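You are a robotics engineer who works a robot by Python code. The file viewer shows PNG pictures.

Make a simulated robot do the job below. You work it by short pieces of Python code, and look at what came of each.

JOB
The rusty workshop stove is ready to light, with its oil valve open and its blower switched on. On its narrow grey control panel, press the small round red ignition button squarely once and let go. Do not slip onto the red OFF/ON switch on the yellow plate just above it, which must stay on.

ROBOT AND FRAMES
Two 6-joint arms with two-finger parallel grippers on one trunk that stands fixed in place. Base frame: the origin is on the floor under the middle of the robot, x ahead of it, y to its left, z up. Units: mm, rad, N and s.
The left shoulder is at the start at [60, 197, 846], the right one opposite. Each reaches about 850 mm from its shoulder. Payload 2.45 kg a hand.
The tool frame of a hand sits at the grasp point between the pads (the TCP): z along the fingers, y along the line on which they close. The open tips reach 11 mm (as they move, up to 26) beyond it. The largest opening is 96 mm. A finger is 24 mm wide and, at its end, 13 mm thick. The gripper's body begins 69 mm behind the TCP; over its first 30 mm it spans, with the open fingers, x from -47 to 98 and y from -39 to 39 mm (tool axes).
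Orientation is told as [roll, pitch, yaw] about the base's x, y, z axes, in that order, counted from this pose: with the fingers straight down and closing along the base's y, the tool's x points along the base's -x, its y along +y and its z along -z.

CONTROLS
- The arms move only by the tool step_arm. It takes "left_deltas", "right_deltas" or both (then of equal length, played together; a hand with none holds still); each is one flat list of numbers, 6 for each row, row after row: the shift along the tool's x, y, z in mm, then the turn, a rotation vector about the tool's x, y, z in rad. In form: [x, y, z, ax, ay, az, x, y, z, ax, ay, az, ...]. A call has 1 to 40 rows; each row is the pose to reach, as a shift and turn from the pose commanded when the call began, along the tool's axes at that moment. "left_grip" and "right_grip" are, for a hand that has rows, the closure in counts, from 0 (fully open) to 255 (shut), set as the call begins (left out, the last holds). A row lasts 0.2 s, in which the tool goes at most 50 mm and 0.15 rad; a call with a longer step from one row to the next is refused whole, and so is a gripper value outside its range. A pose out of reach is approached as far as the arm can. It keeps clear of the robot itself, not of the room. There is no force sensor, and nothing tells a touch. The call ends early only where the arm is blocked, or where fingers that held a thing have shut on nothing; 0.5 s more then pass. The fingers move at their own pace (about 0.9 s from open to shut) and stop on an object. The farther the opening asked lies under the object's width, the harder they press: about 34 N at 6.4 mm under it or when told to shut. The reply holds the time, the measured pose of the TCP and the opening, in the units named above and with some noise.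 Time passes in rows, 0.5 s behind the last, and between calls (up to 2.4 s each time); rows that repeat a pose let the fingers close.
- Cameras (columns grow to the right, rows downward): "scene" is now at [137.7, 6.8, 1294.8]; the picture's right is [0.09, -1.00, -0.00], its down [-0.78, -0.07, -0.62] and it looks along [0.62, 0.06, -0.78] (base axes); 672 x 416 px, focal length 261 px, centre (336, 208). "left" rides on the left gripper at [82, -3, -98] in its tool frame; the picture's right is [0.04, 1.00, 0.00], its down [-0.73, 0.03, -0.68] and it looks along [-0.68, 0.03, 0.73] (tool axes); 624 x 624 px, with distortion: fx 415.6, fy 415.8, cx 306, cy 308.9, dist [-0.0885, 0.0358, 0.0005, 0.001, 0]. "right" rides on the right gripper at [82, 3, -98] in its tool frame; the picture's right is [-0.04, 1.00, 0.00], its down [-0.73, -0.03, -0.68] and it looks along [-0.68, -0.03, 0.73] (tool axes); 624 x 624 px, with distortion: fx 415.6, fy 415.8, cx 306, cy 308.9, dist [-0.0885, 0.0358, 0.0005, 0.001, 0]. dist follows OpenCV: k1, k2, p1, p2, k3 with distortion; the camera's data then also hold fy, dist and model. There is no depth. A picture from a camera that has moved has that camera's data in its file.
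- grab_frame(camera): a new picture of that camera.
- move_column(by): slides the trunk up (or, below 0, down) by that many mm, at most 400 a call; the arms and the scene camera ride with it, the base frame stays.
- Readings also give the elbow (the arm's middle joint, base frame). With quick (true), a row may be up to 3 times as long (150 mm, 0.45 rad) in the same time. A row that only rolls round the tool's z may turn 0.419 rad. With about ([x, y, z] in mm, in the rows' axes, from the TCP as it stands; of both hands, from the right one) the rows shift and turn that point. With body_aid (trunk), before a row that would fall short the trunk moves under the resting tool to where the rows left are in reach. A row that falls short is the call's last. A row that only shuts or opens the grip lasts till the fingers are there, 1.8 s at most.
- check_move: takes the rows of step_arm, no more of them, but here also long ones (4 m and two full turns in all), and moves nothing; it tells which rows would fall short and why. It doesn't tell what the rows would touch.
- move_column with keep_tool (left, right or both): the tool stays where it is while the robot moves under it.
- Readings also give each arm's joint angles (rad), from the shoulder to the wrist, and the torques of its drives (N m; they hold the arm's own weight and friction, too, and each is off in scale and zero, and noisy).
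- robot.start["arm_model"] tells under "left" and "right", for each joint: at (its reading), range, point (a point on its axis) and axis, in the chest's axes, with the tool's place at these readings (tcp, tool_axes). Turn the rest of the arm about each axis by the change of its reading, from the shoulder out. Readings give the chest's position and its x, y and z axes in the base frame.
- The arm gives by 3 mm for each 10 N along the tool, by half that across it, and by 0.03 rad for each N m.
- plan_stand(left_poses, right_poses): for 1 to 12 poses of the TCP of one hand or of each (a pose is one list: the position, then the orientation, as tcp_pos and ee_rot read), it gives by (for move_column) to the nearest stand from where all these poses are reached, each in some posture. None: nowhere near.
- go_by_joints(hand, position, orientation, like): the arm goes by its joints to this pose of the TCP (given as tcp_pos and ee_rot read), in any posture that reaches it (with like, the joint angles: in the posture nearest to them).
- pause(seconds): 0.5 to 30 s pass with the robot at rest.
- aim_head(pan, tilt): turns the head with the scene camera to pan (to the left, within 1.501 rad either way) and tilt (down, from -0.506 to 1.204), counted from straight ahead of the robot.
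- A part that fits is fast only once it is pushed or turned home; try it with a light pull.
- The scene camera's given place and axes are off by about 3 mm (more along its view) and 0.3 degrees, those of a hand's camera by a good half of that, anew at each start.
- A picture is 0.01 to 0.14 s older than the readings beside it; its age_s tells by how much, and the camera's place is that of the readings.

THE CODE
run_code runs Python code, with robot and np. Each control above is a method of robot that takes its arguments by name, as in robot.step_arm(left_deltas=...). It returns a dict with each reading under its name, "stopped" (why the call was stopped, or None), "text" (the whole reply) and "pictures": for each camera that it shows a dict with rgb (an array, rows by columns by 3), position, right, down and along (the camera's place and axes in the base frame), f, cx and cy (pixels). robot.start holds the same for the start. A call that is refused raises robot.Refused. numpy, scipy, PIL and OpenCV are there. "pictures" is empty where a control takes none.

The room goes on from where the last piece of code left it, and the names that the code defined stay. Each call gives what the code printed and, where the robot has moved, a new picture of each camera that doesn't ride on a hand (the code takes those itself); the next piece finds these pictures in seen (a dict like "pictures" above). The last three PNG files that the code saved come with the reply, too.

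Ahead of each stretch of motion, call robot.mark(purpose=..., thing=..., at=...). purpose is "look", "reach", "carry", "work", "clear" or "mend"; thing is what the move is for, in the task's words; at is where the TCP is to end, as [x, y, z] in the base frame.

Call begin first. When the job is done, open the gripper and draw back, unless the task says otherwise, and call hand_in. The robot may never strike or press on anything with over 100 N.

Request:
begin()

```text
The code runs in /workdir/runs/start0.
time_s: 0.0
left_tcp_pos: [514.8, 180.5, 788.8]
left_ee_rot: [-0.001, 0.0, 0.001]
left_finger_gap: 96.0
left_joint angles: [-0.157, 0.527, 0.0, 1.6, -0.389, 1.101, 0.349]
left_joint torques: [-5.58, -13.9, -0.11, -5.21, -0.03, 0.01, -0.02]
left_elbow: [257.2, 261.6, 1113.2]
right_tcp_pos: [481.2, -278.2, 711.5]
right_ee_rot: [0.0, 0.001, 0.0]
right_finger_gap: 95.9
right_joint angles: [0.11, 0.494, 0.0, 1.822, -0.471, 0.845, 0.209]
right_joint torques: [-5.64, -8.96, 2.16, -6.79, -0.04, 0.09, -0.11]
right_elbow: [250.1, -313.4, 1099.6]
trunk travel left (down, up): [-321.0, 269.0]
chest position: [1.4, -0.2, 844.5]
chest axes: [[1.0, 0.0, -0.0007], [0.0, 1.0, 0.0], [0.0007, 0.0, 1.0]]
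head pan, tilt: [0.089, 0.897]
at 0 s; pictures: scene
```

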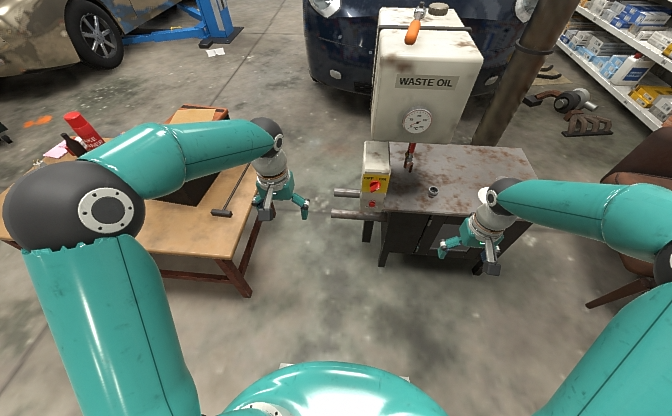

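```python
from PIL import Image
import cv2
print(robot.start.keys())
s=robot.start['pictures']['scene']
print({k:v for k,v in s.items() if k!='rgb'})
im=Image.fromarray(s['rgb'])
im.crop((330,120,450,240)).resize((960,960),Image.BICUBIC).save('a.png')
for c in ['left','right']:
    r=robot.grab_frame(camera=c)
    p=r['pictures'][c]
    print({k:v for k,v in p.items() if k!='rgb'})
    Image.fromarray(p['rgb']).save(c+'.png')
    globals()['p0_'+c]=p
print(robot.start['arm_model'])
```

```text
dict_keys(['stopped', 'text', 'time_s', 'left_tcp_pos', 'left_ee_rot', 'left_finger_gap', 'left_joint angles', 'left_joint torques', 'left_elbow', 'right_tcp_pos', 'right_ee_rot', 'right_finger_gap', 'right_joint angles', 'right_joint torques', 'right_elbow', 'trunk travel left (down, up)', 'chest position', 'chest axes', 'head pan, tilt', 'pictures', 'arm_model'])
{'position': array([ 137.7,    6.8, 1294.8]), 'right': array([ 8.870e-02, -9.961e-01, -1.000e-04]), 'down': array([-0.7794, -0.0694, -0.6227]), 'along': array([ 0.6203,  0.0553, -0.7825]), 'f': 261.0, 'cx': 336.0, 'cy': 208.0, 'age_s': 0.035}
{'position': array([431.9, 177.2, 886.7]), 'right': array([-4.040e-02,  9.992e-01,  9.000e-04]), 'down': array([0.7342, 0.0291, 0.6783]), 'along': array([ 0.6777,  0.028 , -0.7348]), 'f': 415.6, 'cx': 306.0, 'cy': 308.9, 'fy': 415.8, 'dist': array([-0.0885,  0.0358,  0.0005,  0.001 ,  0.    ]), 'model': 'radial', 'age_s': 0.034}
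{'position': array([ 400.2, -275.1,  810. ]), 'right': array([3.930e-02, 9.992e-01, 4.000e-04]), 'down': array([ 0.7331, -0.0291,  0.6795]), 'along': array([ 0.679 , -0.0264, -0.7337]), 'f': 415.6, 'cx': 306.0, 'cy': 308.9, 'fy': 415.8, 'dist': array([-0.0885,  0.0358,  0.0005,  0.001 ,  0.    ]), 'model': 'radial', 'age_s': 0.027}
{'left': {'at': [-0.15638, 0.52761, 0.0, 1.60099, -0.38903, 1.10165, 0.34941], 'range': [[-2.25147, 2.25147], [-1.46608, 2.05949], [0.0, 0.0], [0.03491, 2.56563], [-2.86234, 2.86234], [-2.00713, 2.00713], [-3.00197, 3.00197]], 'point': [[59.5, 143.0, -147.0], [59.4, 197.2, 1.5], [109.3, 219.6, 85.8], [256.1, 261.1, 267.2], [351.1, 240.8, 255.3], [513.7, 181.5, 167.8], [513.7, 181.5, 97.8]], 'axis': [[-0.0006, 0.3429, 0.9394], [0.1559, 0.9279, -0.3386], [0.0, 0.0, 0.0], [0.1559, 0.9279, -0.3386], [-0.8384, 0.3056, 0.4514], [0.3424, 0.9396, -0.0002], [-0.0007, 0.0005, 1.0]], 'slides': [False, False, False, False, False, False, False], 'tcp': [513.9, 181.4, -53.8], 'tool_axes': [[-1.0, 0.0001, -0.0007], [0.0001, 1.0, -0.0005], [0.0007, -0.0005, -1.0]]}, 'right': {'at': [0.10961, 0.4934, 0.0, 1.8216, -0.47194, 0.84456, 0.20996], 'range': [[-2.25147, 2.25147], [-1.46608, 2.05949], [0.0, 0.0], [0.03491, 2.56563], [-2.86234, 2.86234], [-2.00713, 2.00713], [-3.00197, 3.00197]], 'point': [[59.5, -143.0, -147.0], [59.4, -197.2, 1.5], [106.7, -232.4, 82.9], [248.0, -312.0, 255.7], [338.6, -309.1, 218.8], [480.5, -278.7, 90.2], [480.6, -278.7, 20.2]], 'axis': [[0.0006, 0.3429, -0.9394], [0.1091, 0.9337, 0.3409], [0.0, 0.0, 0.0], [0.1091, 0.9337, 0.3409], [0.7317, 0.1567, -0.6634], [-0.2087, 0.978, 0.0009], [0.0007, 0.001, -1.0]], 'slides': [False, False, False, False, False, False, False], 'tcp': [480.7, -278.5, -131.4], 'tool_axes': [[-1.0, -0.0004, -0.0007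], [-0.0004, 1.0, 0.001], [0.0007, 0.001, -1.0]]}}
at 0 s; pictures: a.png, left.png, right.png
```

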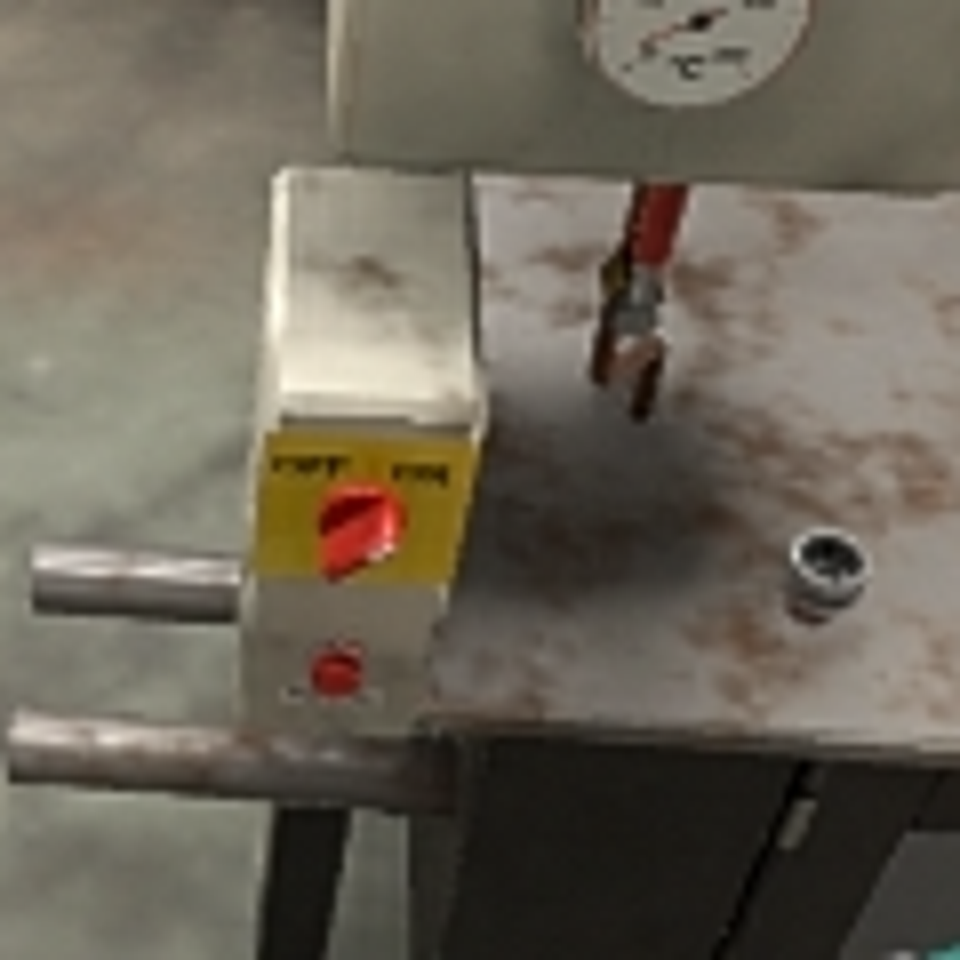

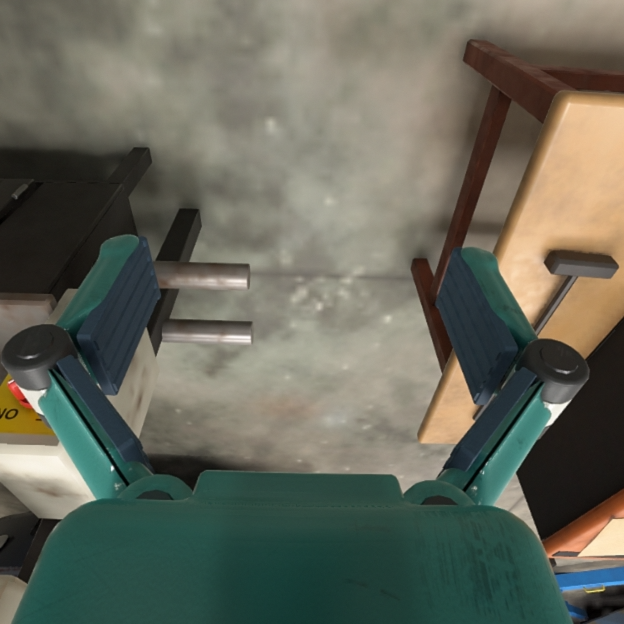

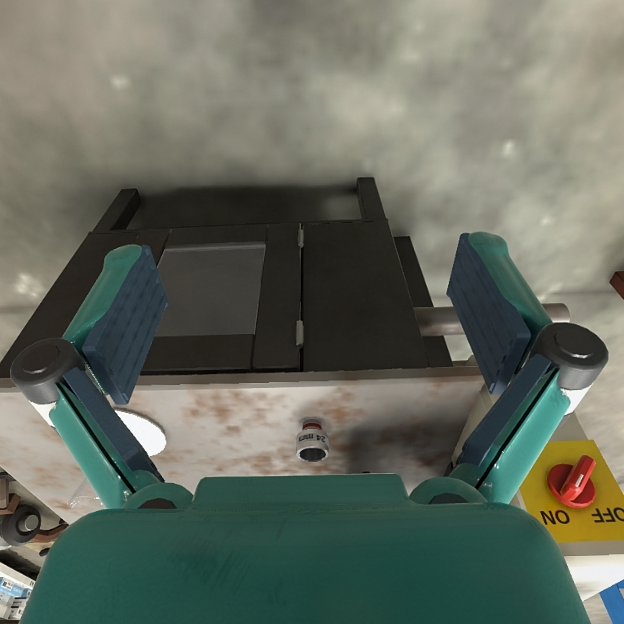

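```python
def ray(p,u,v):
    if 'dist' in p:
        K=np.array([[p['f'],0,p['cx']],[0,p['fy'],p['cy']],[0,0,1]])
        x,y=cv2.undistortPointsIter(np.array([[[u,v]]],float),K,np.array(p['dist']),None,None,(3,100,1e-9))[0,0]
    else:
        x=(u-p['cx'])/p['f'];y=(v-p['cy'])/p['f']
    d=p['along']+x*p['right']+y*p['down']
    return np.array(p['position']),d/np.linalg.norm(d)
def proj(p,X):
    X=np.array(X,float)-p['position']
    x=X@p['right']/(X@p['along']);y=X@p['down']/(X@p['along'])
    if 'dist' in p:
        k1,k2,p1,p2,k3=p['dist'];r2=x*x+y*y;f=1+k1*r2+k2*r2**2+k3*r2**3
        x,y=x*f+2*p1*x*y+p2*(r2+2*x*x),y*f+p1*(r2+2*y*y)+2*p2*x*y
        return np.array([p['cx']+p['f']*x,p['cy']+p['fy']*y])
    return np.array([p['cx']+p['f']*x,p['cy']+p['f']*y])
def tri(*rs):
    A=np.zeros((3,3));b=np.zeros(3)
    for o,d in rs:
        M=np.eye(3)-np.outer(d,d);A+=M;b+=M@o
    X=np.linalg.solve(A,b)
    return X,[round(float(np.linalg.norm(np.cross(X-o,d))),1) for o,d in rs]
def crop(p,box,k,name):
    Image.fromarray(p['rgb']).crop(box).resize(((box[2]-box[0])*k,(box[3]-box[1])*k),Image.BICUBIC).save(name)
crop(p0_right,(464,400,624,600),5,'r.png')
crop(p0_left,(0,260,180,540),4,'l.png')
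crop(s,(350,160,400,220),16,'a.png')
```

```text
at 0 s; pictures: r.png, l.png, a.png
```

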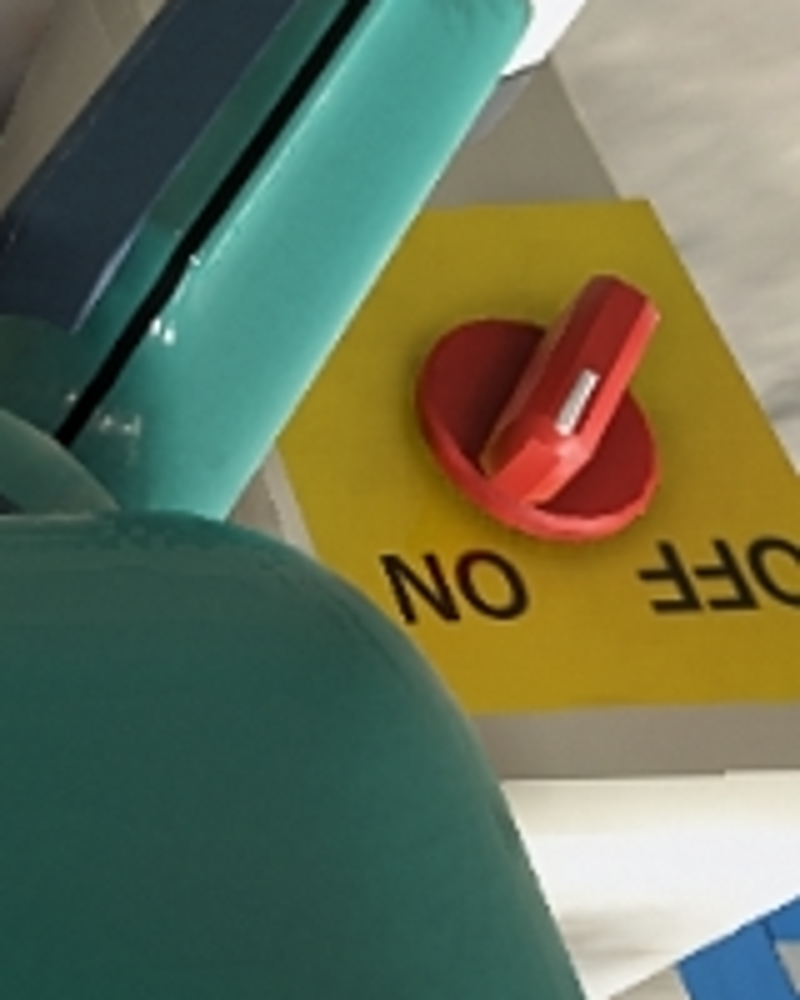

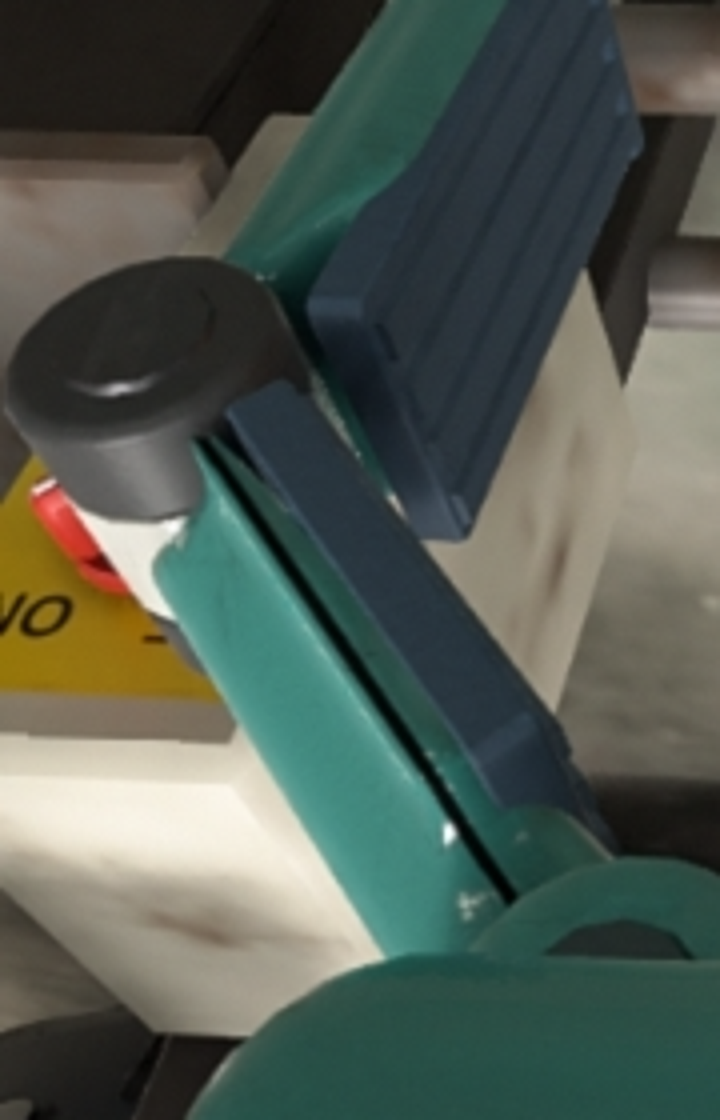

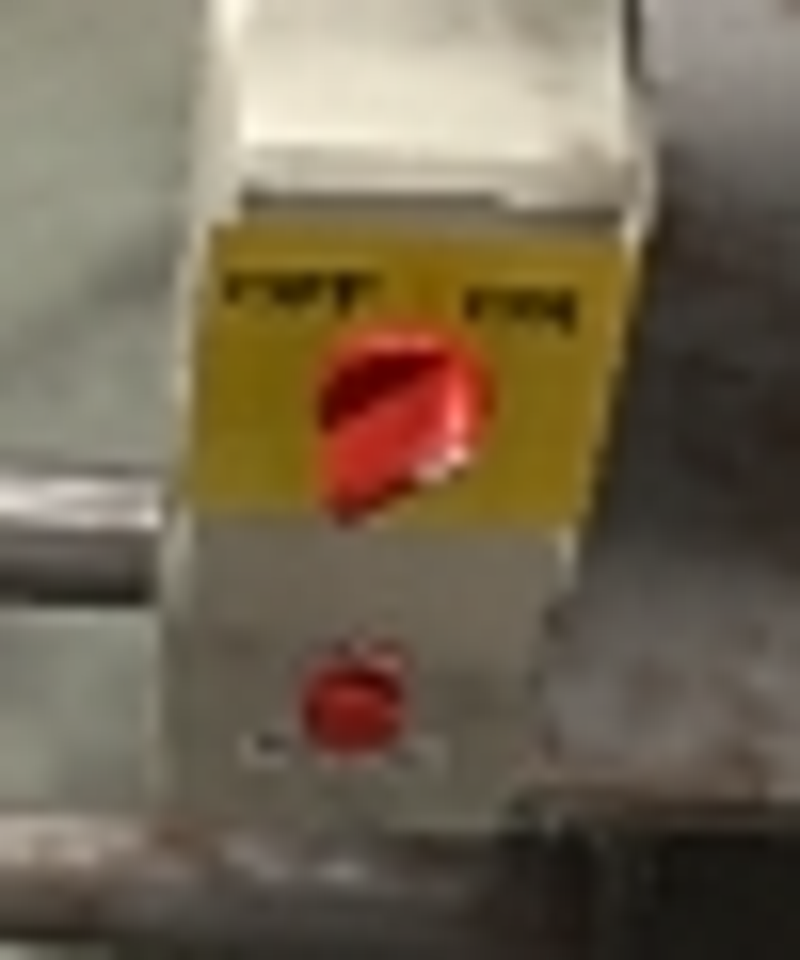

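```python
print('plate BL',tri(ray(s,361.6,192),ray(p0_right,594,439.8)))
print('O',tri(ray(s,381.1,178.9),ray(p0_right,562.4,517),ray(p0_left,11.75,414)))
print('O',tri(ray(p0_right,562.4,517),ray(p0_left,11.75,414)))
print('O',tri(ray(s,381.1,178.9),ray(p0_right,562.4,517)))
print('N',tri(ray(s,350+553/16,160+308/16),ray(p0_right,464+420/5,400+587/5)))
print('F',tri(ray(s,350+352/16,160+292/16),ray(p0_right,464+670/5,400+578/5)))
print('socket',tri(ray(s,330+829/8,120+553/8),ray(p0_right,313,453)))
# stove top front edge
def onz(r,z): o,d=r; return o+d*(z-o[2])/d[2]
def onx(r,x): o,d=r; return o+d*(x-o[0])/d[0]
for z in (600,650,700):
    print(z,[onz(ray(p0_right,u,v),z).round() for u,v in [(140,385),(300,381),(480,376)]],[onz(ray(s,u,v),z).round() for u,v in [(388,210),(450,213)]])
for x in (570,580,590,600): print(onx(ray(s,350+354/16,160+712/16),x))
```

```text
plate BL (array([745.17642643, -26.96209562, 625.11351152]), [1.2, 1.2])
O (array([756.45938958, -80.97875347, 685.44549168]), [5.6, 2.7, 3.8])
O (array([757.83897248, -77.28587247, 685.38088337]), [0.0, 0.0])
O (array([747.90716285, -84.41196521, 690.399307  ]), [1.9, 1.9])
N (array([748.05185069, -95.77336283, 689.97412626]), [1.6, 1.6])
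F (array([748.3898444 , -55.10846837, 690.25727934]), [1.8, 1.8])
socket (array([ 806.85607098, -285.80111085,  596.8612954 ]), [2.9, 2.9])
600 [array([ 677., -427.,  600.]), array([ 675., -291.,  600.]), array([ 676., -142.,  600.])] [array([ 695., -120.,  600.]), array([ 701., -326.,  600.])]
650 [array([ 611., -390.,  650.]), array([ 610., -287.,  650.]), array([ 610., -174.,  650.])] [array([ 655., -111.,  650.]), array([ 660., -303.,  650.])]
700 [array([ 545., -354.,  700.]), array([ 544., -283.,  700.]), array([ 544., -205.,  700.])] [array([ 615., -102.,  700.]), array([ 620., -279.,  700.])]
[570.         -48.08520418 774.3397636 ]
[580.         -49.35481334 762.30043359]
[590.         -50.62442251 750.26110358]
[600.         -51.89403167 738.22177357]
at 0 s; pictures: none, as the robot has not moved
```

```python
from scipy.spatial.transform import Rotation as R
from scipy.optimize import least_squares
AM=robot.start['arm_model']
cp=np.array(robot.start['chest position']);cA=np.array(robot.start['chest axes']).T
def fk(h,q,pts=False):
    m=AM[h];Rm=np.eye(3);t=np.zeros(3);P=[]
    for i in range(7):
        a=np.array(m['axis'][i]);p=np.array(m['point'][i])
        P.append(cp+cA@(Rm@p+t))
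        if np.linalg.norm(a)<.5: continue
        Ri=R.from_rotvec(a/np.linalg.norm(a)*(q[i]-m['at'][i])).as_matrix()
        t=t+Rm@(p-Ri@p);Rm=Rm@Ri
    pos=cp+cA@(Rm@np.array(m['tcp'])+t);A=cA@Rm@np.array(m['tool_axes']).T
    return (pos,A,np.array(P)) if pts else (pos,A)
R0=np.diag([-1.,1,-1])
def rot(rpy): return R.from_euler('xyz',rpy).as_matrix()@R0
def rpy(A): return R.from_matrix(A@R0.T).as_euler('xyz')
idx=[0,1,3,4,5,6]
def ik(h,pos,A,q0):
    rg=np.array(AM[h]['range'])[idx]
    def f(x):
        q=np.zeros(7);q[idx]=x;p,B=fk(h,q)
        return np.r_[p-pos,300*R.from_matrix(B@A.T).as_rotvec()]
    r=least_squares(f,np.clip(np.array(q0)[idx],rg[:,0]+1e-3,rg[:,1]-1e-3),bounds=(rg[:,0],rg[:,1]))
    q=np.zeros(7);q[idx]=r.x
    return q,r.cost
Af=rot([0,-np.pi/2,0]);print(Af.round(2))
for h in ['right','left']:
    q0=np.array(robot.start[h+'_joint angles'])
    print(h,q0,fk(h,q0)[0])
    for x in (590,640,730):
        for j5,j6 in ((0,-.7),(-2.5,.7),(2.5,.7)):
            qq=q0.copy();qq[4]=j5;qq[5]=j6;qq[6]=-j5
            q,c=ik(h,np.array([x,-70,565]),Af,qq);print(x,q.round(2),round(c,2),fk(h,q,True)[2][3].round())
```

```text
[[-0.  0.  1.]
 [ 0.  1.  0.]
 [-1.  0. -0.]]
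right [ 0.11   0.494  0.     1.822 -0.471  0.845  0.209] [ 481.62517768 -278.57878755  712.38102041]
590 [-0.08  1.53  0.    1.83  0.08 -1.79 -0.33] 0.0 [ 396. -166.  834.]
590 [-0.19  1.53  0.    1.83 -2.86  1.78  2.85] 459.37 [ 391. -132.  847.]
590 [ 0.11  1.5   0.    1.7   2.86  1.59 -3.  ] 13872.5 [ 395. -227.  821.]
640 [-0.07  1.53  0.    1.66  0.07 -1.62 -0.35] 0.0 [ 396. -170.  834.]
640 [-0.17  1.53  0.    1.65 -2.86  1.61  2.8 ] 631.69 [ 392. -135.  846.]
640 [ 0.1   1.53  0.    1.5   2.86  1.42 -3.  ] 11861.24 [ 395. -221.  814.]
730 [-0.05  1.6   0.    1.26  0.05 -1.29 -0.37] 0.0 [ 394. -166.  811.]
730 [-0.15  1.6   0.    1.23 -2.86  1.27  2.71] 784.83 [ 391. -136.  820.]
730 [ 0.09  2.06  0.    0.12  2.65  0.66 -3.  ] 5825.16 [ 339. -156.  660.]
left [-0.157  0.527  0.     1.6   -0.389  1.101  0.349] [515.75429996 181.00585306 790.94527115]
590 [-0.47  1.67  0.    1.55  0.47 -1.64 -0.32] 0.0 [355.  35. 832.]
590 [-0.47  1.67  0.    1.54 -2.68  1.64  2.82] 0.0 [355.  35. 832.]
590 [-0.09  1.65  0.    1.47  2.86  1.48 -3.  ] 18191.8 [390. 149. 797.]
640 [-0.41  1.69  0.    1.36  0.41 -1.49 -0.39] 0.0 [362.  49. 820.]
640 [-0.41  1.69  0.    1.36 -2.73  1.49  2.76] 0.0 [362.  49. 820.]
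640 [-0.09  1.71  0.    1.21  2.86  1.29 -3.  ] 15771.22 [386. 142. 780.]
730 [-0.33  1.81  0.    0.87  0.37 -1.14 -0.51] 0.0 [360.  61. 774.]
730 [-0.33  1.81  0.    0.87 -2.78  1.14  2.63] 0.0 [360.  61. 773.]
730 [-0.11  2.06  0.    0.13  2.73  0.53 -3.  ] 8681.09 [338. 103. 680.]
at 0 s; pictures: none, as the robot has not moved
```

```python
q0=np.array(robot.start['right_joint angles'])
P1=np.array([630,-69,567.])
q1,c=ik('right',P1,Af,[-.07,1.53,0,1.66,.07,-1.62,-.35])
def rows_for(pos0,A0,poses):
    out=[]
    for p,A in poses:
        out+=list(A0.T@(p-pos0))+list(R.from_matrix(A0.T@A).as_rotvec())
    return [float(x) for x in out]
N=18
pos0=np.array(robot.start['right_tcp_pos']);A0=rot(robot.start['right_ee_rot'])
poses=[]
for i in range(1,N+1):
    t=i/N;u=(1-np.cos(np.pi*t))/2
    p,A,P=fk('right',q0+(q1-q0)*u,True);poses.append((p,A))
    print(p.round(),rpy(A).round(2),A[:,2].round(2),P[3].round(),P[5].round(),(q0+(q1-q0)*u).round(2))
rows=rows_for(pos0,A0,poses)
print(robot.check_move(right_deltas=rows)['text'])
# straight
poses2=[]
for i in range(1,N+1):
    t=i/N;u=(1-np.cos(np.pi*t))/2
    poses2.append((pos0+(P1-pos0)*u,rot([0,-np.pi/2*u,0])))
q=q0
for p,A in poses2:
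    q,c=ik('right',p,A,q);print(q.round(2),round(c,1))
print(robot.check_move(right_deltas=rows_for(pos0,A0,poses2))['text'])
```

```text
[ 485. -275.  710.] [ 0.01 -0.01  0.01] [ 0.01  0.01 -1.  ] [ 252. -312. 1098.] [ 483. -277.  931.] [ 0.11  0.5   0.    1.82 -0.47  0.83  0.2 ]
[ 496. -266.  702.] [ 0.03 -0.05  0.02] [ 0.05  0.03 -1.  ] [ 258. -310. 1094.] [ 486. -273.  923.] [ 0.1   0.52  0.    1.82 -0.45  0.77  0.19]
[ 513. -250.  690.] [ 0.07 -0.11  0.04] [ 0.1   0.07 -0.99] [ 269. -307. 1087.] [ 491. -265.  910.] [ 0.1   0.56  0.    1.81 -0.43  0.68  0.17]
[ 535. -229.  675.] [ 0.11 -0.19  0.06] [ 0.18  0.12 -0.98] [ 282. -303. 1077.] [ 496. -255.  891.] [ 0.09  0.61  0.    1.81 -0.41  0.55  0.14]
[ 561. -204.  658.] [ 0.15 -0.29  0.07] [ 0.27  0.17 -0.95] [ 298. -296. 1064.] [ 501. -242.  868.] [ 0.08  0.68  0.    1.8  -0.37  0.4   0.11]
[ 587. -176.  642.] [ 0.2  -0.41  0.07] [ 0.37  0.23 -0.9 ] [ 315. -288. 1047.] [ 504. -226.  841.] [ 0.06  0.75  0.    1.79 -0.34  0.22  0.07]
[ 613. -148.  626.] [ 0.25 -0.54  0.05] [ 0.48  0.27 -0.83] [ 332. -278. 1028.] [ 506. -208.  811.] [ 0.05  0.83  0.    1.78 -0.29  0.02  0.03]
[ 636. -123.  613.] [ 0.29 -0.67  0.02] [ 0.59  0.3  -0.75] [ 348. -267. 1007.] [ 504. -189.  778.] [ 0.03  0.92  0.    1.77 -0.25 -0.19 -0.02]
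[ 653. -102.  601.] [ 0.33 -0.81 -0.02] [ 0.69  0.31 -0.65] [ 363. -254.  984.] [ 500. -170.  745.] [ 0.02  1.01  0.    1.76 -0.2  -0.4  -0.07]
[666. -86. 591.] [ 0.36 -0.95 -0.08] [ 0.79  0.29 -0.55] [ 375. -240.  959.] [ 491. -150.  713.] [ 0.    1.1   0.    1.75 -0.15 -0.62 -0.12]
[671. -75. 584.] [ 0.39 -1.08 -0.15] [ 0.86  0.26 -0.44] [ 384. -226.  935.] [ 480. -132.  681.] [-0.01  1.18  0.    1.74 -0.11 -0.83 -0.16]
[671. -70. 578.] [ 0.41 -1.19 -0.21] [ 0.92  0.21 -0.34] [ 391. -212.  912.] [ 467. -115.  652.] [-0.03  1.26  0.    1.73 -0.06 -1.03 -0.21]
[665. -67. 573.] [ 0.42 -1.3  -0.28] [ 0.96  0.15 -0.24] [ 395. -200.  891.] [ 453. -101.  627.] [-0.04  1.34  0.    1.72 -0.03 -1.21 -0.25]
[657. -67. 570.] [ 0.43 -1.39 -0.34] [ 0.98  0.1  -0.16] [ 396. -189.  872.] [439. -89. 606.] [-0.05  1.4   0.    1.72  0.01 -1.36 -0.28]
[647. -67. 569.] [ 0.44 -1.47 -0.38] [ 0.99  0.06 -0.09] [ 397. -180.  857.] [427. -80. 589.] [-0.06  1.45  0.    1.71  0.04 -1.48 -0.31]
[638. -68. 568.] [ 0.44 -1.52 -0.42] [ 1.    0.03 -0.04] [ 397. -174.  846.] [417. -74. 577.] [-0.07  1.49  0.    1.7   0.06 -1.58 -0.33]
[632. -69. 567.] [ 0.45 -1.56 -0.44] [ 1.    0.01 -0.01] [ 396. -170.  839.] [411. -70. 569.] [-0.07  1.51  0.    1.7   0.07 -1.63 -0.34]
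solution.py:74: UserWarning: Gimbal lock detected. Setting third angle to zero since it is not possible to uniquely determine all angles.
[630. -69. 567.] [-0.   -1.57  0.  ] [ 1. -0.  0.] [ 396. -168.  836.] [408. -69. 567.] [-0.07  1.52  0.    1.7   0.07 -1.65 -0.34]
every row is in reach
[ 0.11  0.49  0.    1.84 -0.48  0.82  0.22] 0.0
[ 0.1   0.49  0.    1.86 -0.5   0.77  0.25] 0.0
[ 0.09  0.49  0.    1.9  -0.55  0.68  0.31] 0.0
[ 0.08  0.49  0.    1.96 -0.64  0.57  0.42] 0.0
[ 0.06  0.5   0.    2.02 -0.84  0.43  0.63] 0.0
[ 0.04  0.53  0.    2.09 -1.28  0.32  1.08] 0.0
[ 0.02  0.58  0.    2.15 -1.99  0.32  1.82] 0.0
[ 0.    0.65  0.    2.2  -2.5   0.47  2.33] 0.0
[-0.01  0.75  0.    2.22 -2.73  0.69  2.57] 0.0
[-0.03  0.87  0.    2.21 -2.84  0.91  2.69] 0.0
[-0.07  1.    0.    2.17 -2.86  1.11  2.74] 25.5
[-0.1   1.12  0.    2.1  -2.86  1.28  2.77] 103.1
[-0.13  1.24  0.    2.01 -2.86  1.41  2.79] 200.4
[-0.15  1.34  0.    1.92 -2.86  1.51  2.8 ] 304.3
[-0.16  1.42  0.    1.83 -2.86  1.57  2.81] 405.7
[-0.17  1.47  0.    1.76 -2.86  1.61  2.81] 493.1
[-0.18  1.51  0.    1.71 -2.86  1.63  2.81] 553.0
[-0.18  1.52  0.    1.69 -2.86  1.64  2.81] 574.5
right hand would fall short: row 11, 12, 13, 14, 15, 16, 17, 18 (row 11: joint 4 at its end (1 is at the shoulder); short by 12.0 mm and 0.07 rad; another posture of the arm reaches the last pose; with body_aid the robot looks for a place from which the rows are in reach)
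at 0 s; pictures: scene
```

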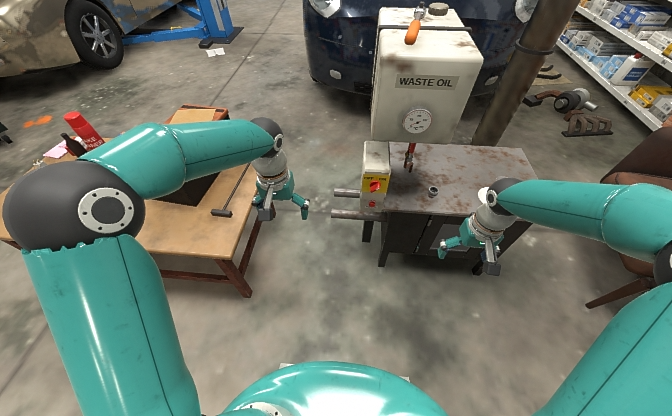

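```python
import warnings;warnings.filterwarnings('ignore')
P1=np.array([640,-69,567.])
q1,c=ik('right',P1,Af,[-.07,1.53,0,1.66,.07,-1.62,-.35])
N=20;poses=[];q=q0.copy();prev=(pos0,A0)
for i in range(1,N+1):
    t=i/N;u=(1-np.cos(np.pi*t))/2
    q[4:]=(q0+(q1-q0)*u)[4:]
    tp=pos0+(P1-pos0)*u
    def f(x):
        qq=q.copy();qq[[0,1,3]]=x;return fk('right',qq)[0]-tp
    q[[0,1,3]]=least_squares(f,q[[0,1,3]]).x
    p,A,P=fk('right',q,True);poses.append((p,A))
    print(p.round(),A[:,2].round(2),P[3].round(),P[5].round(),q.round(2),round(np.linalg.norm(p-prev[0])),R.from_matrix(A@prev[1].T).magnitude().round(3));prev=(p,A)
rows=rows_for(pos0,A0,poses)
print(robot.check_move(right_deltas=rows)['text'])
```

```text
Traceback (most recent call last):
  File "code6", line 14, in <module>
    print(p.round(),A[:,2].round(2),P[3].round(),P[5].round(),q.round(2),round(np.linalg.norm(p-prev[0])),R.from_matrix(A@prev[1].T).magnitude().round(3));prev=(p,A)
                                                                                                          ^^^^^^^^^^^^^^^^^^^^^^^^^^^^^^^^^^^^^^^^^^^^
AttributeError: 'float' object has no attribute 'round'
at 0 s; pictures: none, as the robot has not moved
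```

```python
N=20;poses=[];q=q0.copy();prev=(pos0,A0)
for i in range(1,N+1):
    t=i/N;u=(1-np.cos(np.pi*t))/2
    q[4:]=(q0+(q1-q0)*u)[4:]
    tp=pos0+(P1-pos0)*u
    def f(x):
        qq=q.copy();qq[[0,1,3]]=x;return fk('right',qq)[0]-tp
    q[[0,1,3]]=least_squares(f,q[[0,1,3]]).x
    p,A,P=fk('right',q,True);poses.append((p,A))
    print(p.round(),A[:,2].round(2),P[3].round(),P[5].round(),q.round(2),round(np.linalg.norm(p-prev[0])),round(R.from_matrix(A@prev[1].T).magnitude(),3));prev=(p,A)
rows=rows_for(pos0,A0,poses)
print(robot.check_move(right_deltas=rows)['text'])
```

```text
[ 482. -277.  711.] [ 0.01  0.01 -1.  ] [ 250. -312. 1100.] [ 481. -279.  932.] [ 0.11  0.49  0.    1.83 -0.47  0.83  0.21] 2 0.011
[ 485. -273.  708.] [ 0.03  0.03 -1.  ] [ 249. -313. 1100.] [ 477. -279.  929.] [ 0.11  0.49  0.    1.85 -0.46  0.78  0.2 ] 5 0.034
[ 490. -267.  704.] [ 0.08  0.05 -1.  ] [ 248. -314. 1100.] [ 472. -279.  924.] [ 0.12  0.49  0.    1.87 -0.44  0.71  0.18] 9 0.054
[ 496. -258.  698.] [ 0.14  0.09 -0.99] [ 248. -316. 1100.] [ 465. -278.  916.] [ 0.13  0.49  0.    1.91 -0.42  0.61  0.16] 12 0.072
[ 504. -248.  690.] [ 0.21  0.13 -0.97] [ 249. -317. 1098.] [ 457. -277.  905.] [ 0.14  0.49  0.    1.95 -0.39  0.48  0.13] 15 0.085
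[ 514. -235.  682.] [ 0.29  0.17 -0.94] [ 253. -318. 1095.] [ 449. -273.  890.] [ 0.14  0.51  0.    2.   -0.36  0.34  0.09] 18 0.095
[ 525. -221.  672.] [ 0.38  0.21 -0.9 ] [ 260. -318. 1089.] [ 441. -268.  872.] [ 0.15  0.53  0.    2.04 -0.32  0.17  0.06] 20 0.101
[ 536. -206.  662.] [ 0.46  0.24 -0.85] [ 271. -317. 1081.] [ 433. -259.  851.] [ 0.15  0.58  0.    2.08 -0.28 -0.01  0.02] 22 0.103
[ 548. -190.  651.] [ 0.55  0.26 -0.8 ] [ 286. -313. 1068.] [ 426. -247.  827.] [ 0.14  0.63  0.    2.11 -0.24 -0.19 -0.03] 23 0.104
[ 561. -174.  639.] [ 0.63  0.26 -0.73] [ 303. -306. 1052.] [ 421. -231.  801.] [ 0.13  0.71  0.    2.13 -0.2  -0.39 -0.07] 23 0.104
[ 573. -157.  628.] [ 0.71  0.25 -0.66] [ 323. -296. 1033.] [ 416. -213.  774.] [ 0.11  0.79  0.    2.14 -0.16 -0.58 -0.11] 23 0.105
[ 585. -141.  617.] [ 0.78  0.23 -0.59] [ 342. -282. 1010.] [ 413. -192.  747.] [ 0.08  0.89  0.    2.13 -0.12 -0.77 -0.15] 23 0.107
[ 597. -126.  606.] [ 0.84  0.2  -0.5 ] [ 360. -265.  985.] [ 410. -171.  718.] [ 0.05  0.99  0.    2.1  -0.08 -0.94 -0.2 ] 22 0.11
[ 607. -112.  597.] [ 0.89  0.17 -0.42] [ 375. -246.  957.] [ 409. -149.  689.] [ 0.03  1.1   0.    2.05 -0.04 -1.11 -0.23] 20 0.112
[ 617. -100.  588.] [ 0.94  0.13 -0.32] [ 386. -227.  929.] [ 409. -129.  660.] [-0.    1.2   0.    1.98 -0.01 -1.26 -0.27] 18 0.113
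[625. -89. 581.] [ 0.97  0.09 -0.23] [ 393. -208.  901.] [ 410. -109.  632.] [-0.03  1.3   0.    1.91  0.02 -1.38 -0.29] 15 0.109
[631. -80. 575.] [ 0.99  0.06 -0.14] [ 396. -192.  876.] [412. -93. 607.] [-0.05  1.39  0.    1.82  0.04 -1.48 -0.32] 12 0.1
[636. -74. 571.] [ 1.    0.03 -0.07] [ 397. -180.  855.] [415. -80. 586.] [-0.06  1.46  0.    1.74  0.06 -1.56 -0.33] 9 0.083
[639. -70. 568.] [ 1.    0.01 -0.02] [ 396. -171.  841.] [417. -72. 572.] [-0.07  1.51  0.    1.69  0.07 -1.6  -0.34] 5 0.056
[640. -69. 567.] [ 1. -0.  0.] [ 396. -169.  836.] [418. -69. 567.] [-0.07  1.52  0.    1.66  0.07 -1.62 -0.35] 2 0.02
every row is in reach
at 0 s; pictures: scene
```

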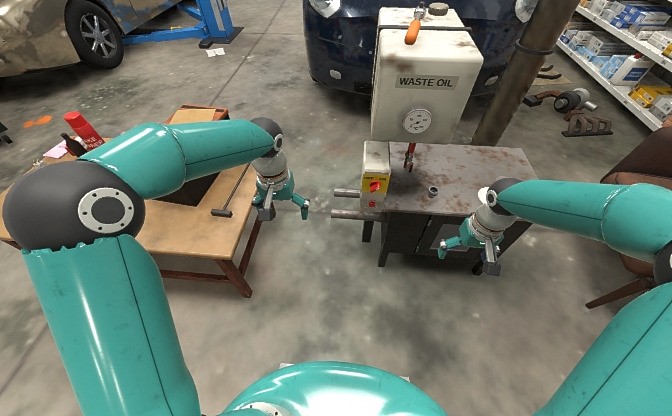

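```python
N=18;poses=[];q=q0.copy()
for i in range(1,N+1):
    t=i/N;u=(1-np.cos(np.pi*t))/2
    q[4:]=(q0+(q1-q0)*u)[4:]
    tp=pos0+(P1-pos0)*u
    def f(x):
        qq=q.copy();qq[[0,1,3]]=x;return fk('right',qq)[0]-tp
    q[[0,1,3]]=least_squares(f,q[[0,1,3]]).x
    poses.append(fk('right',q))
rows=rows_for(pos0,A0,poses)
ck=robot.check_move(right_deltas=rows)['text'];print(ck)
if 'every row' in ck:
    robot.mark(purpose='reach',thing='red ignition button',at=[float(x) for x in P1])
    r1=robot.step_arm(right_deltas=rows);print(r1['text'])
    g1=robot.grab_frame(camera='right');p1=g1['pictures']['right']
    Image.fromarray(p1['rgb']).save('right.png')
    print({k:v for k,v in p1.items() if k!='rgb'})
```

```text
every row is in reach
time_s: 4.7
left_tcp_pos: [514.8, 180.3, 788.9]
left_ee_rot: [-0.001, 0.002, 0.001]
left_finger_gap: 96.0
left_joint angles: [-0.157, 0.529, 0.0, 1.599, -0.389, 1.103, 0.349]
left_joint torques: [-5.96, -13.76, -0.09, -5.32, 0.01, 0.01, -0.05]
left_elbow: [257.2, 261.6, 1113.2]
right_tcp_pos: [639.4, -68.9, 569.0]
right_ee_rot: [0.956, -1.567, -0.955]
right_finger_gap: 95.9
right_joint angles: [-0.072, 1.513, 0.0, 1.677, 0.066, -1.616, -0.344]
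right_joint torques: [-7.3, -11.46, 1.92, -2.31, -0.61, -1.76, -0.11]
right_elbow: [393.3, -169.6, 839.1]
right joints allow a turn about the tool's z of: [3.316, -2.618]
trunk travel left (down, up): [-321.0, 269.0]
chest position: [1.4, -0.2, 844.5]
chest axes: [[1.0, 0.0, -0.0007], [0.0, 1.0, 0.0], [0.0007, 0.0, 1.0]]
head pan, tilt: [0.089, 0.897]
{'position': array([541.4, -66.1, 487.1]), 'right': array([-0.0044,  0.999 ,  0.0444]), 'down': array([-0.6771, -0.0356,  0.735 ]), 'along': array([ 0.7359, -0.027 ,  0.6765]), 'f': 415.6, 'cx': 306.0, 'cy': 308.9, 'fy': 415.8, 'dist': array([-0.0885,  0.0358,  0.0005,  0.001 ,  0.    ]), 'model': 'radial', 'age_s': 0.045}
at 5 s; pictures: scene, right.png
```

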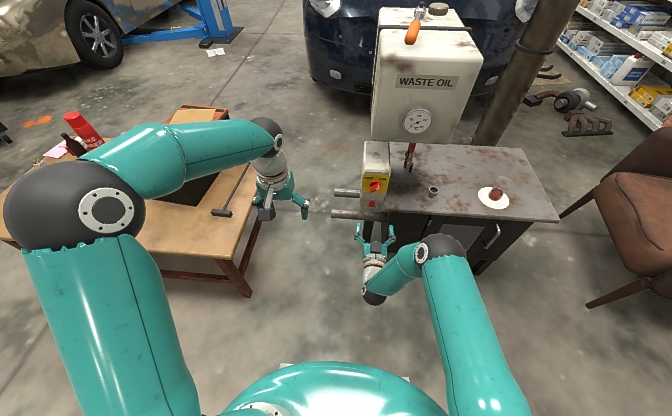

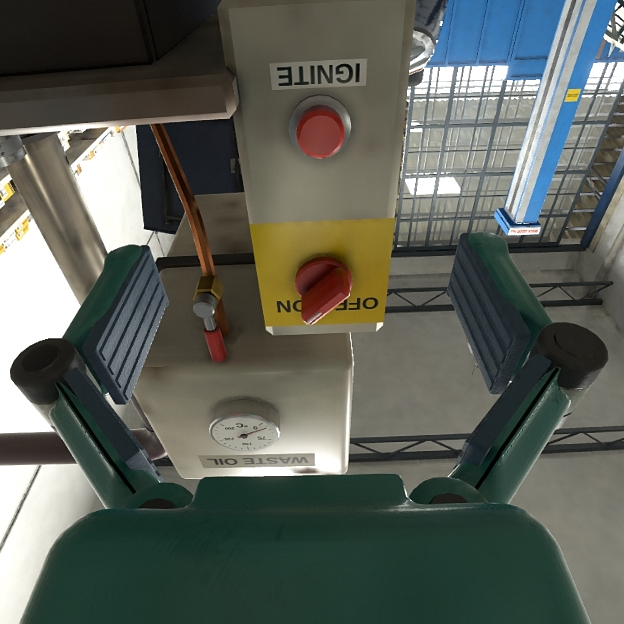

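```python
crop(p1,(260,50,380,170),8,'a.png')
crop(p1,(235,205,405,345),6,'b.png')
s1=seen['scene'];crop(s1,(320,130,580,270),4,'c.png')
```

```text
at 5 s; pictures: a.png, b.png, c.png
```

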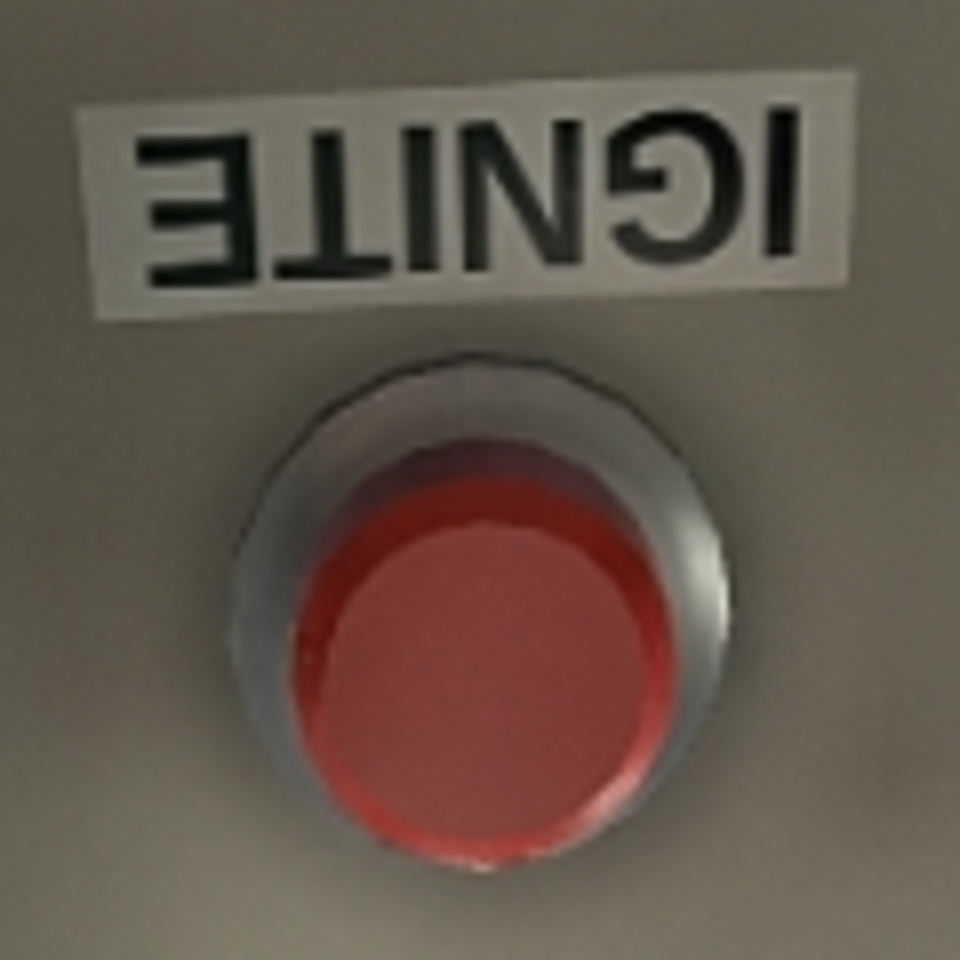

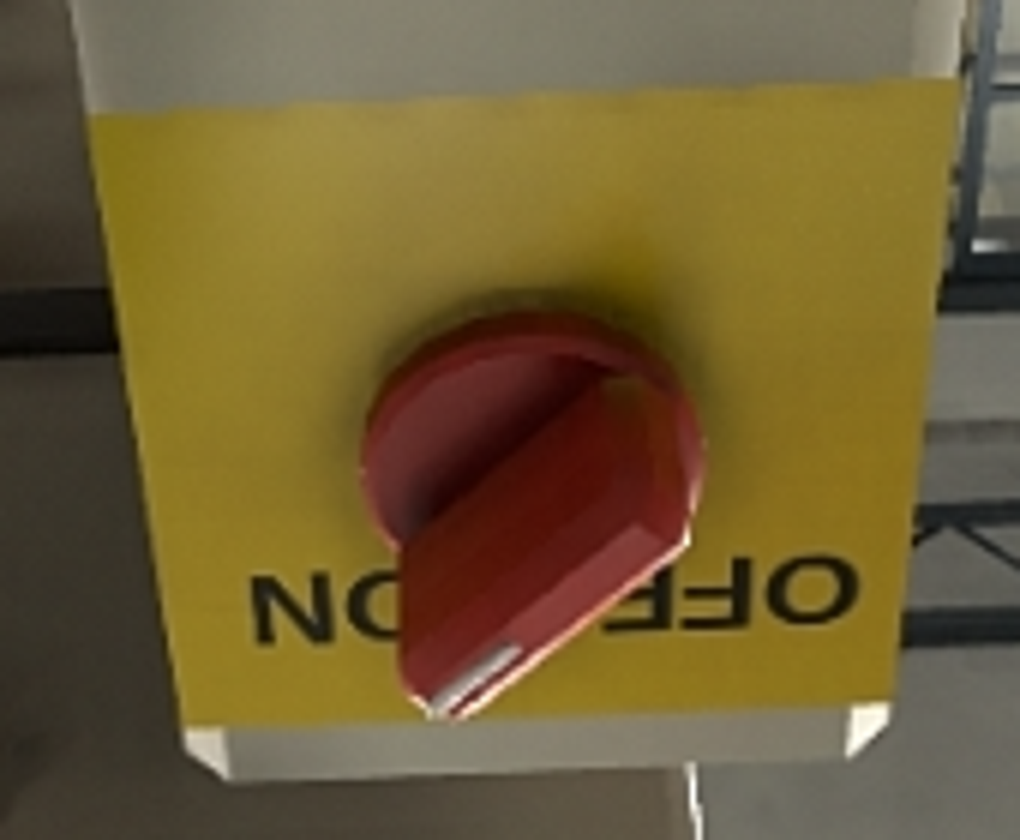

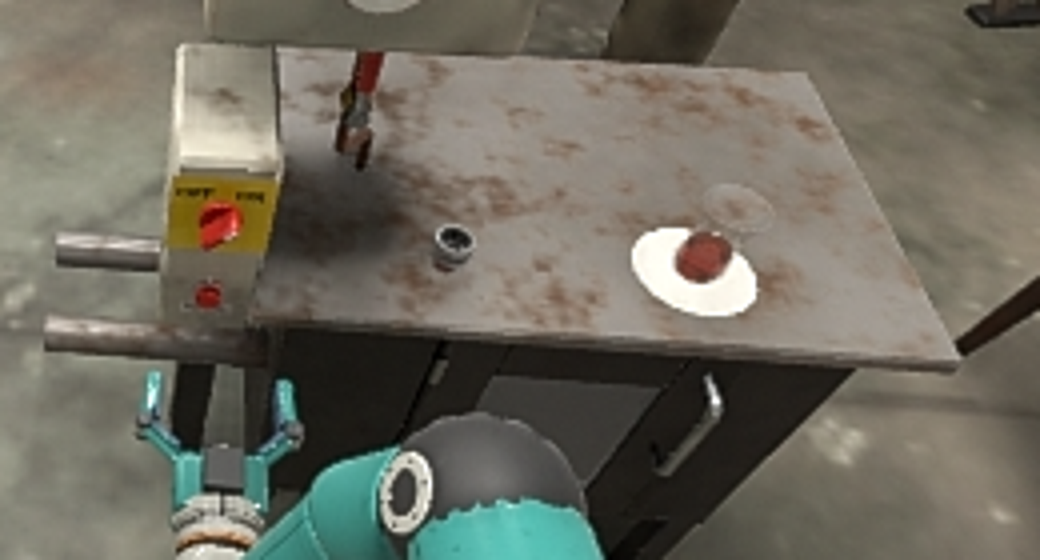

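```python
for off in (0,-.5):
    B=lambda x,y:ray(p1,235+x/6+off,205+y/6+off)
    Aa=lambda x,y:ray(p1,260+x/8+off,50+y/8+off)
    Rr=lambda x,y:ray(p0_right,464+x/5+off,400+y/5+off)
    S=lambda x,y:ray(s,350+x/16+off,160+y/16+off)
    L=lambda x,y:ray(p0_left,x/4+off,260+y/4+off)
    print('off',off)
    print('BL',tri(B(958,77),Rr(650,199)),tri(B(958,77),S(186,512)))
    print('N',tri(B(292,608),Rr(420,587)),tri(B(292,608),S(553,308)))
    print('F2',tri(B(722,596),Rr(722,577)))
    print('O',tri(B(392,606),Rr(492,585)),tri(B(392,606),L(47,616)))
    print('BR',tri(B(90,116),S(578,530)))
    print('TR',tri(B(185,729),S(636,238)))
    print('TL',tri(B(890,702),S(212,224)))
    print('button',tri(Aa(484,680),S(354,720)))
    # plane orientation from the rectangles
    pl=[B(958,77),B(90,116),B(185,729),B(890,702)]
    lb=[Aa(857,69),Aa(75,108),Aa(97,322),Aa(846,285)]
    def model(x):
        yaw,pit,y0,z0,w,h,w2,za,zb=x
        Q=R.from_euler('ZY',[yaw,pit]).as_matrix();o=np.array([750,y0,z0])
        pts=[(0,w,0),(0,-w,0),(0,-w,h),(0,w,h),(0,w2,za),(0,-w2,za),(0,-w2,zb),(0,w2,zb)]
        return [o+Q@np.array(p) for p in pts]
    def res(x): return np.concatenate([np.cross(X-o,d) for X,(o,d) in zip(model(x),pl+lb)])
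    rr=least_squares(res,[0,0,-67,625,42,80,25,-100,-85]);print(rr.x.round(3),np.abs(rr.fun).max())
    for x in (730,735,740,745,750): print(x,onx(Aa(484,680),x).round(1),onx(Aa(481,612),x).round(1))
print([onz(ray(s1,320+x/4,130+y/4),560).round() for x,y in [(255,317),(600,338),(958,360)]])
```

```text
off 0
BL (array([758.84002106, -17.11341928, 616.45698508]), [1.0, 1.0]) (array([755.29541816, -23.5278557 , 614.18098056]), [4.7, 4.7])
N (array([759.2207013 , -89.24646894, 684.55729578]), [0.7, 0.7]) (array([757.35094513, -93.84508443, 683.07282336]), [4.2, 4.2])
F2 (array([759.1495378 , -38.58505458, 685.02056595]), [0.6, 0.6])
O (array([759.0927085 , -77.35857114, 684.76089368]), [0.7, 0.7]) (array([759.19323819, -78.13221241, 684.47860532]), [0.2, 0.2])
BR (array([ 757.74460384, -108.87119736,  616.20381475]), [4.3, 4.3])
TR (array([ 758.32203451, -108.17196195,  703.38888621]), [3.6, 3.6])
TL (array([756.24684848, -22.65568934, 700.47705101]), [4.2, 4.2])
button (array([745.0664171 , -66.03283104, 560.36470464]), [4.6, 4.6])
[-6.00000e-03 -6.00000e-03 -6.15270e+01  6.10856e+02  4.15270e+01
  8.29250e+01  2.19320e+01 -8.27190e+01 -7.12830e+01] 0.1810989363686133
730 [730.  -61.8 554.5] [730.  -61.9 550.7]
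735 [735.  -61.7 556.3] [735.  -61.8 552.4]
740 [740.  -61.6 558.1] [740.  -61.7 554.1]
745 [745.  -61.5 559.9] [745.  -61.5 555.8]
750 [750.  -61.3 561.7] [750.  -61.4 557.5]
off -0.5
BL (array([758.66788058, -17.47089783, 616.01051128]), [1.0, 1.0]) (array([757.14248811, -22.55790604, 614.83885977]), [3.8, 3.8])
N (array([759.2477614 , -89.52799468, 684.11826423]), [0.7, 0.7]) (array([758.78165255, -93.23497413, 683.69721682]), [3.2, 3.2])
F2 (array([759.15237614, -38.88109823, 684.59229424]), [0.7, 0.7])
O (array([759.11333478, -77.6426284 , 684.32356856]), [0.8, 0.8]) (array([759.09176763, -78.59421719, 684.01891365]), [0.4, 0.4])
BR (array([ 759.34204884, -108.25301715,  616.64931379]), [3.2, 3.2])
TR (array([ 759.67852033, -107.61507417,  703.98307553]), [2.5, 2.5])
TL (array([757.72229107, -21.83198577, 701.34748722]), [3.3, 3.3])
button (array([747.05121371, -65.21014139, 560.70571863]), [3.6, 3.6])
[-6.00000e-03 -2.00000e-03 -6.17970e+01  6.10516e+02  4.15120e+01
  8.30160e+01  2.18910e+01 -8.26470e+01 -7.12320e+01] 0.13715498746422483
730 [730.  -62.  554.3] [730.  -62.1 550.5]
735 [735.  -61.9 556.1] [735.  -62.  552.2]
740 [740.  -61.8 557.8] [740.  -61.9 553.8]
745 [745.  -61.7 559.6] [745.  -61.8 555.5]
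750 [750.  -61.6 561.4] [750.  -61.7 557.2]
[array([ 730., -112.,  560.]), array([ 733., -415.,  560.]), array([ 736., -719.,  560.])]
at 5 s; pictures: none, as the robot has not moved
```

```python
cmd=P1.copy()
def line(to,n,hold=0,**kw):
    global cmd
    to=np.array(to,float);rows=[]
    for i in list(range(1,n+1))+[n]*hold:
        u=(1-np.cos(np.pi*i/n))/2
        rows+=[float(v) for v in Af.T@((to-cmd)*u)]+[0.,0.,0.]
    r=robot.step_arm(right_deltas=rows,**kw);cmd=to
    return r
def show(r):
    print(r['time_s'],r['stopped'],r['right_tcp_pos'],rot(r['right_ee_rot'])[:,2].round(4),r['right_finger_gap'],r['right_joint angles'],r['right_joint torques'])
P2=[705,-61.5,560]
robot.mark(purpose='reach',thing='red ignition button',at=P2)
r2=line(P2,7,right_grip=255);show(r2)
g2=robot.grab_frame(camera='right');p2=g2['pictures']['right'];print(g2['text'])
Image.fromarray(p2['rgb']).save('right.png')
crop(p2,(230,130,390,320),5,'a.png')
print({k:v for k,v in p2.items() if k!='rgb'})
```

```text
6.5 None [705.8, -60.6, 562.7] [1.     0.005  0.0029] 0.0 [-0.07, 1.58, 0.0, 1.368, 0.066, -1.377, -0.36] [-7.28, -12.64, 1.56, -4.02, -0.82, -1.76, -0.14]
taken
{'position': array([608. , -58. , 480.5]), 'right': array([-0.003 ,  0.999 ,  0.0433]), 'down': array([-0.6803, -0.0338,  0.7321]), 'along': array([ 0.7328, -0.0272,  0.6798]), 'f': 415.6, 'cx': 306.0, 'cy': 308.9, 'fy': 415.8, 'dist': array([-0.0885,  0.0358,  0.0005,  0.001 ,  0.    ]), 'model': 'radial', 'age_s': 0.049}
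at 7 s; pictures: scene, right.png, a.png
```

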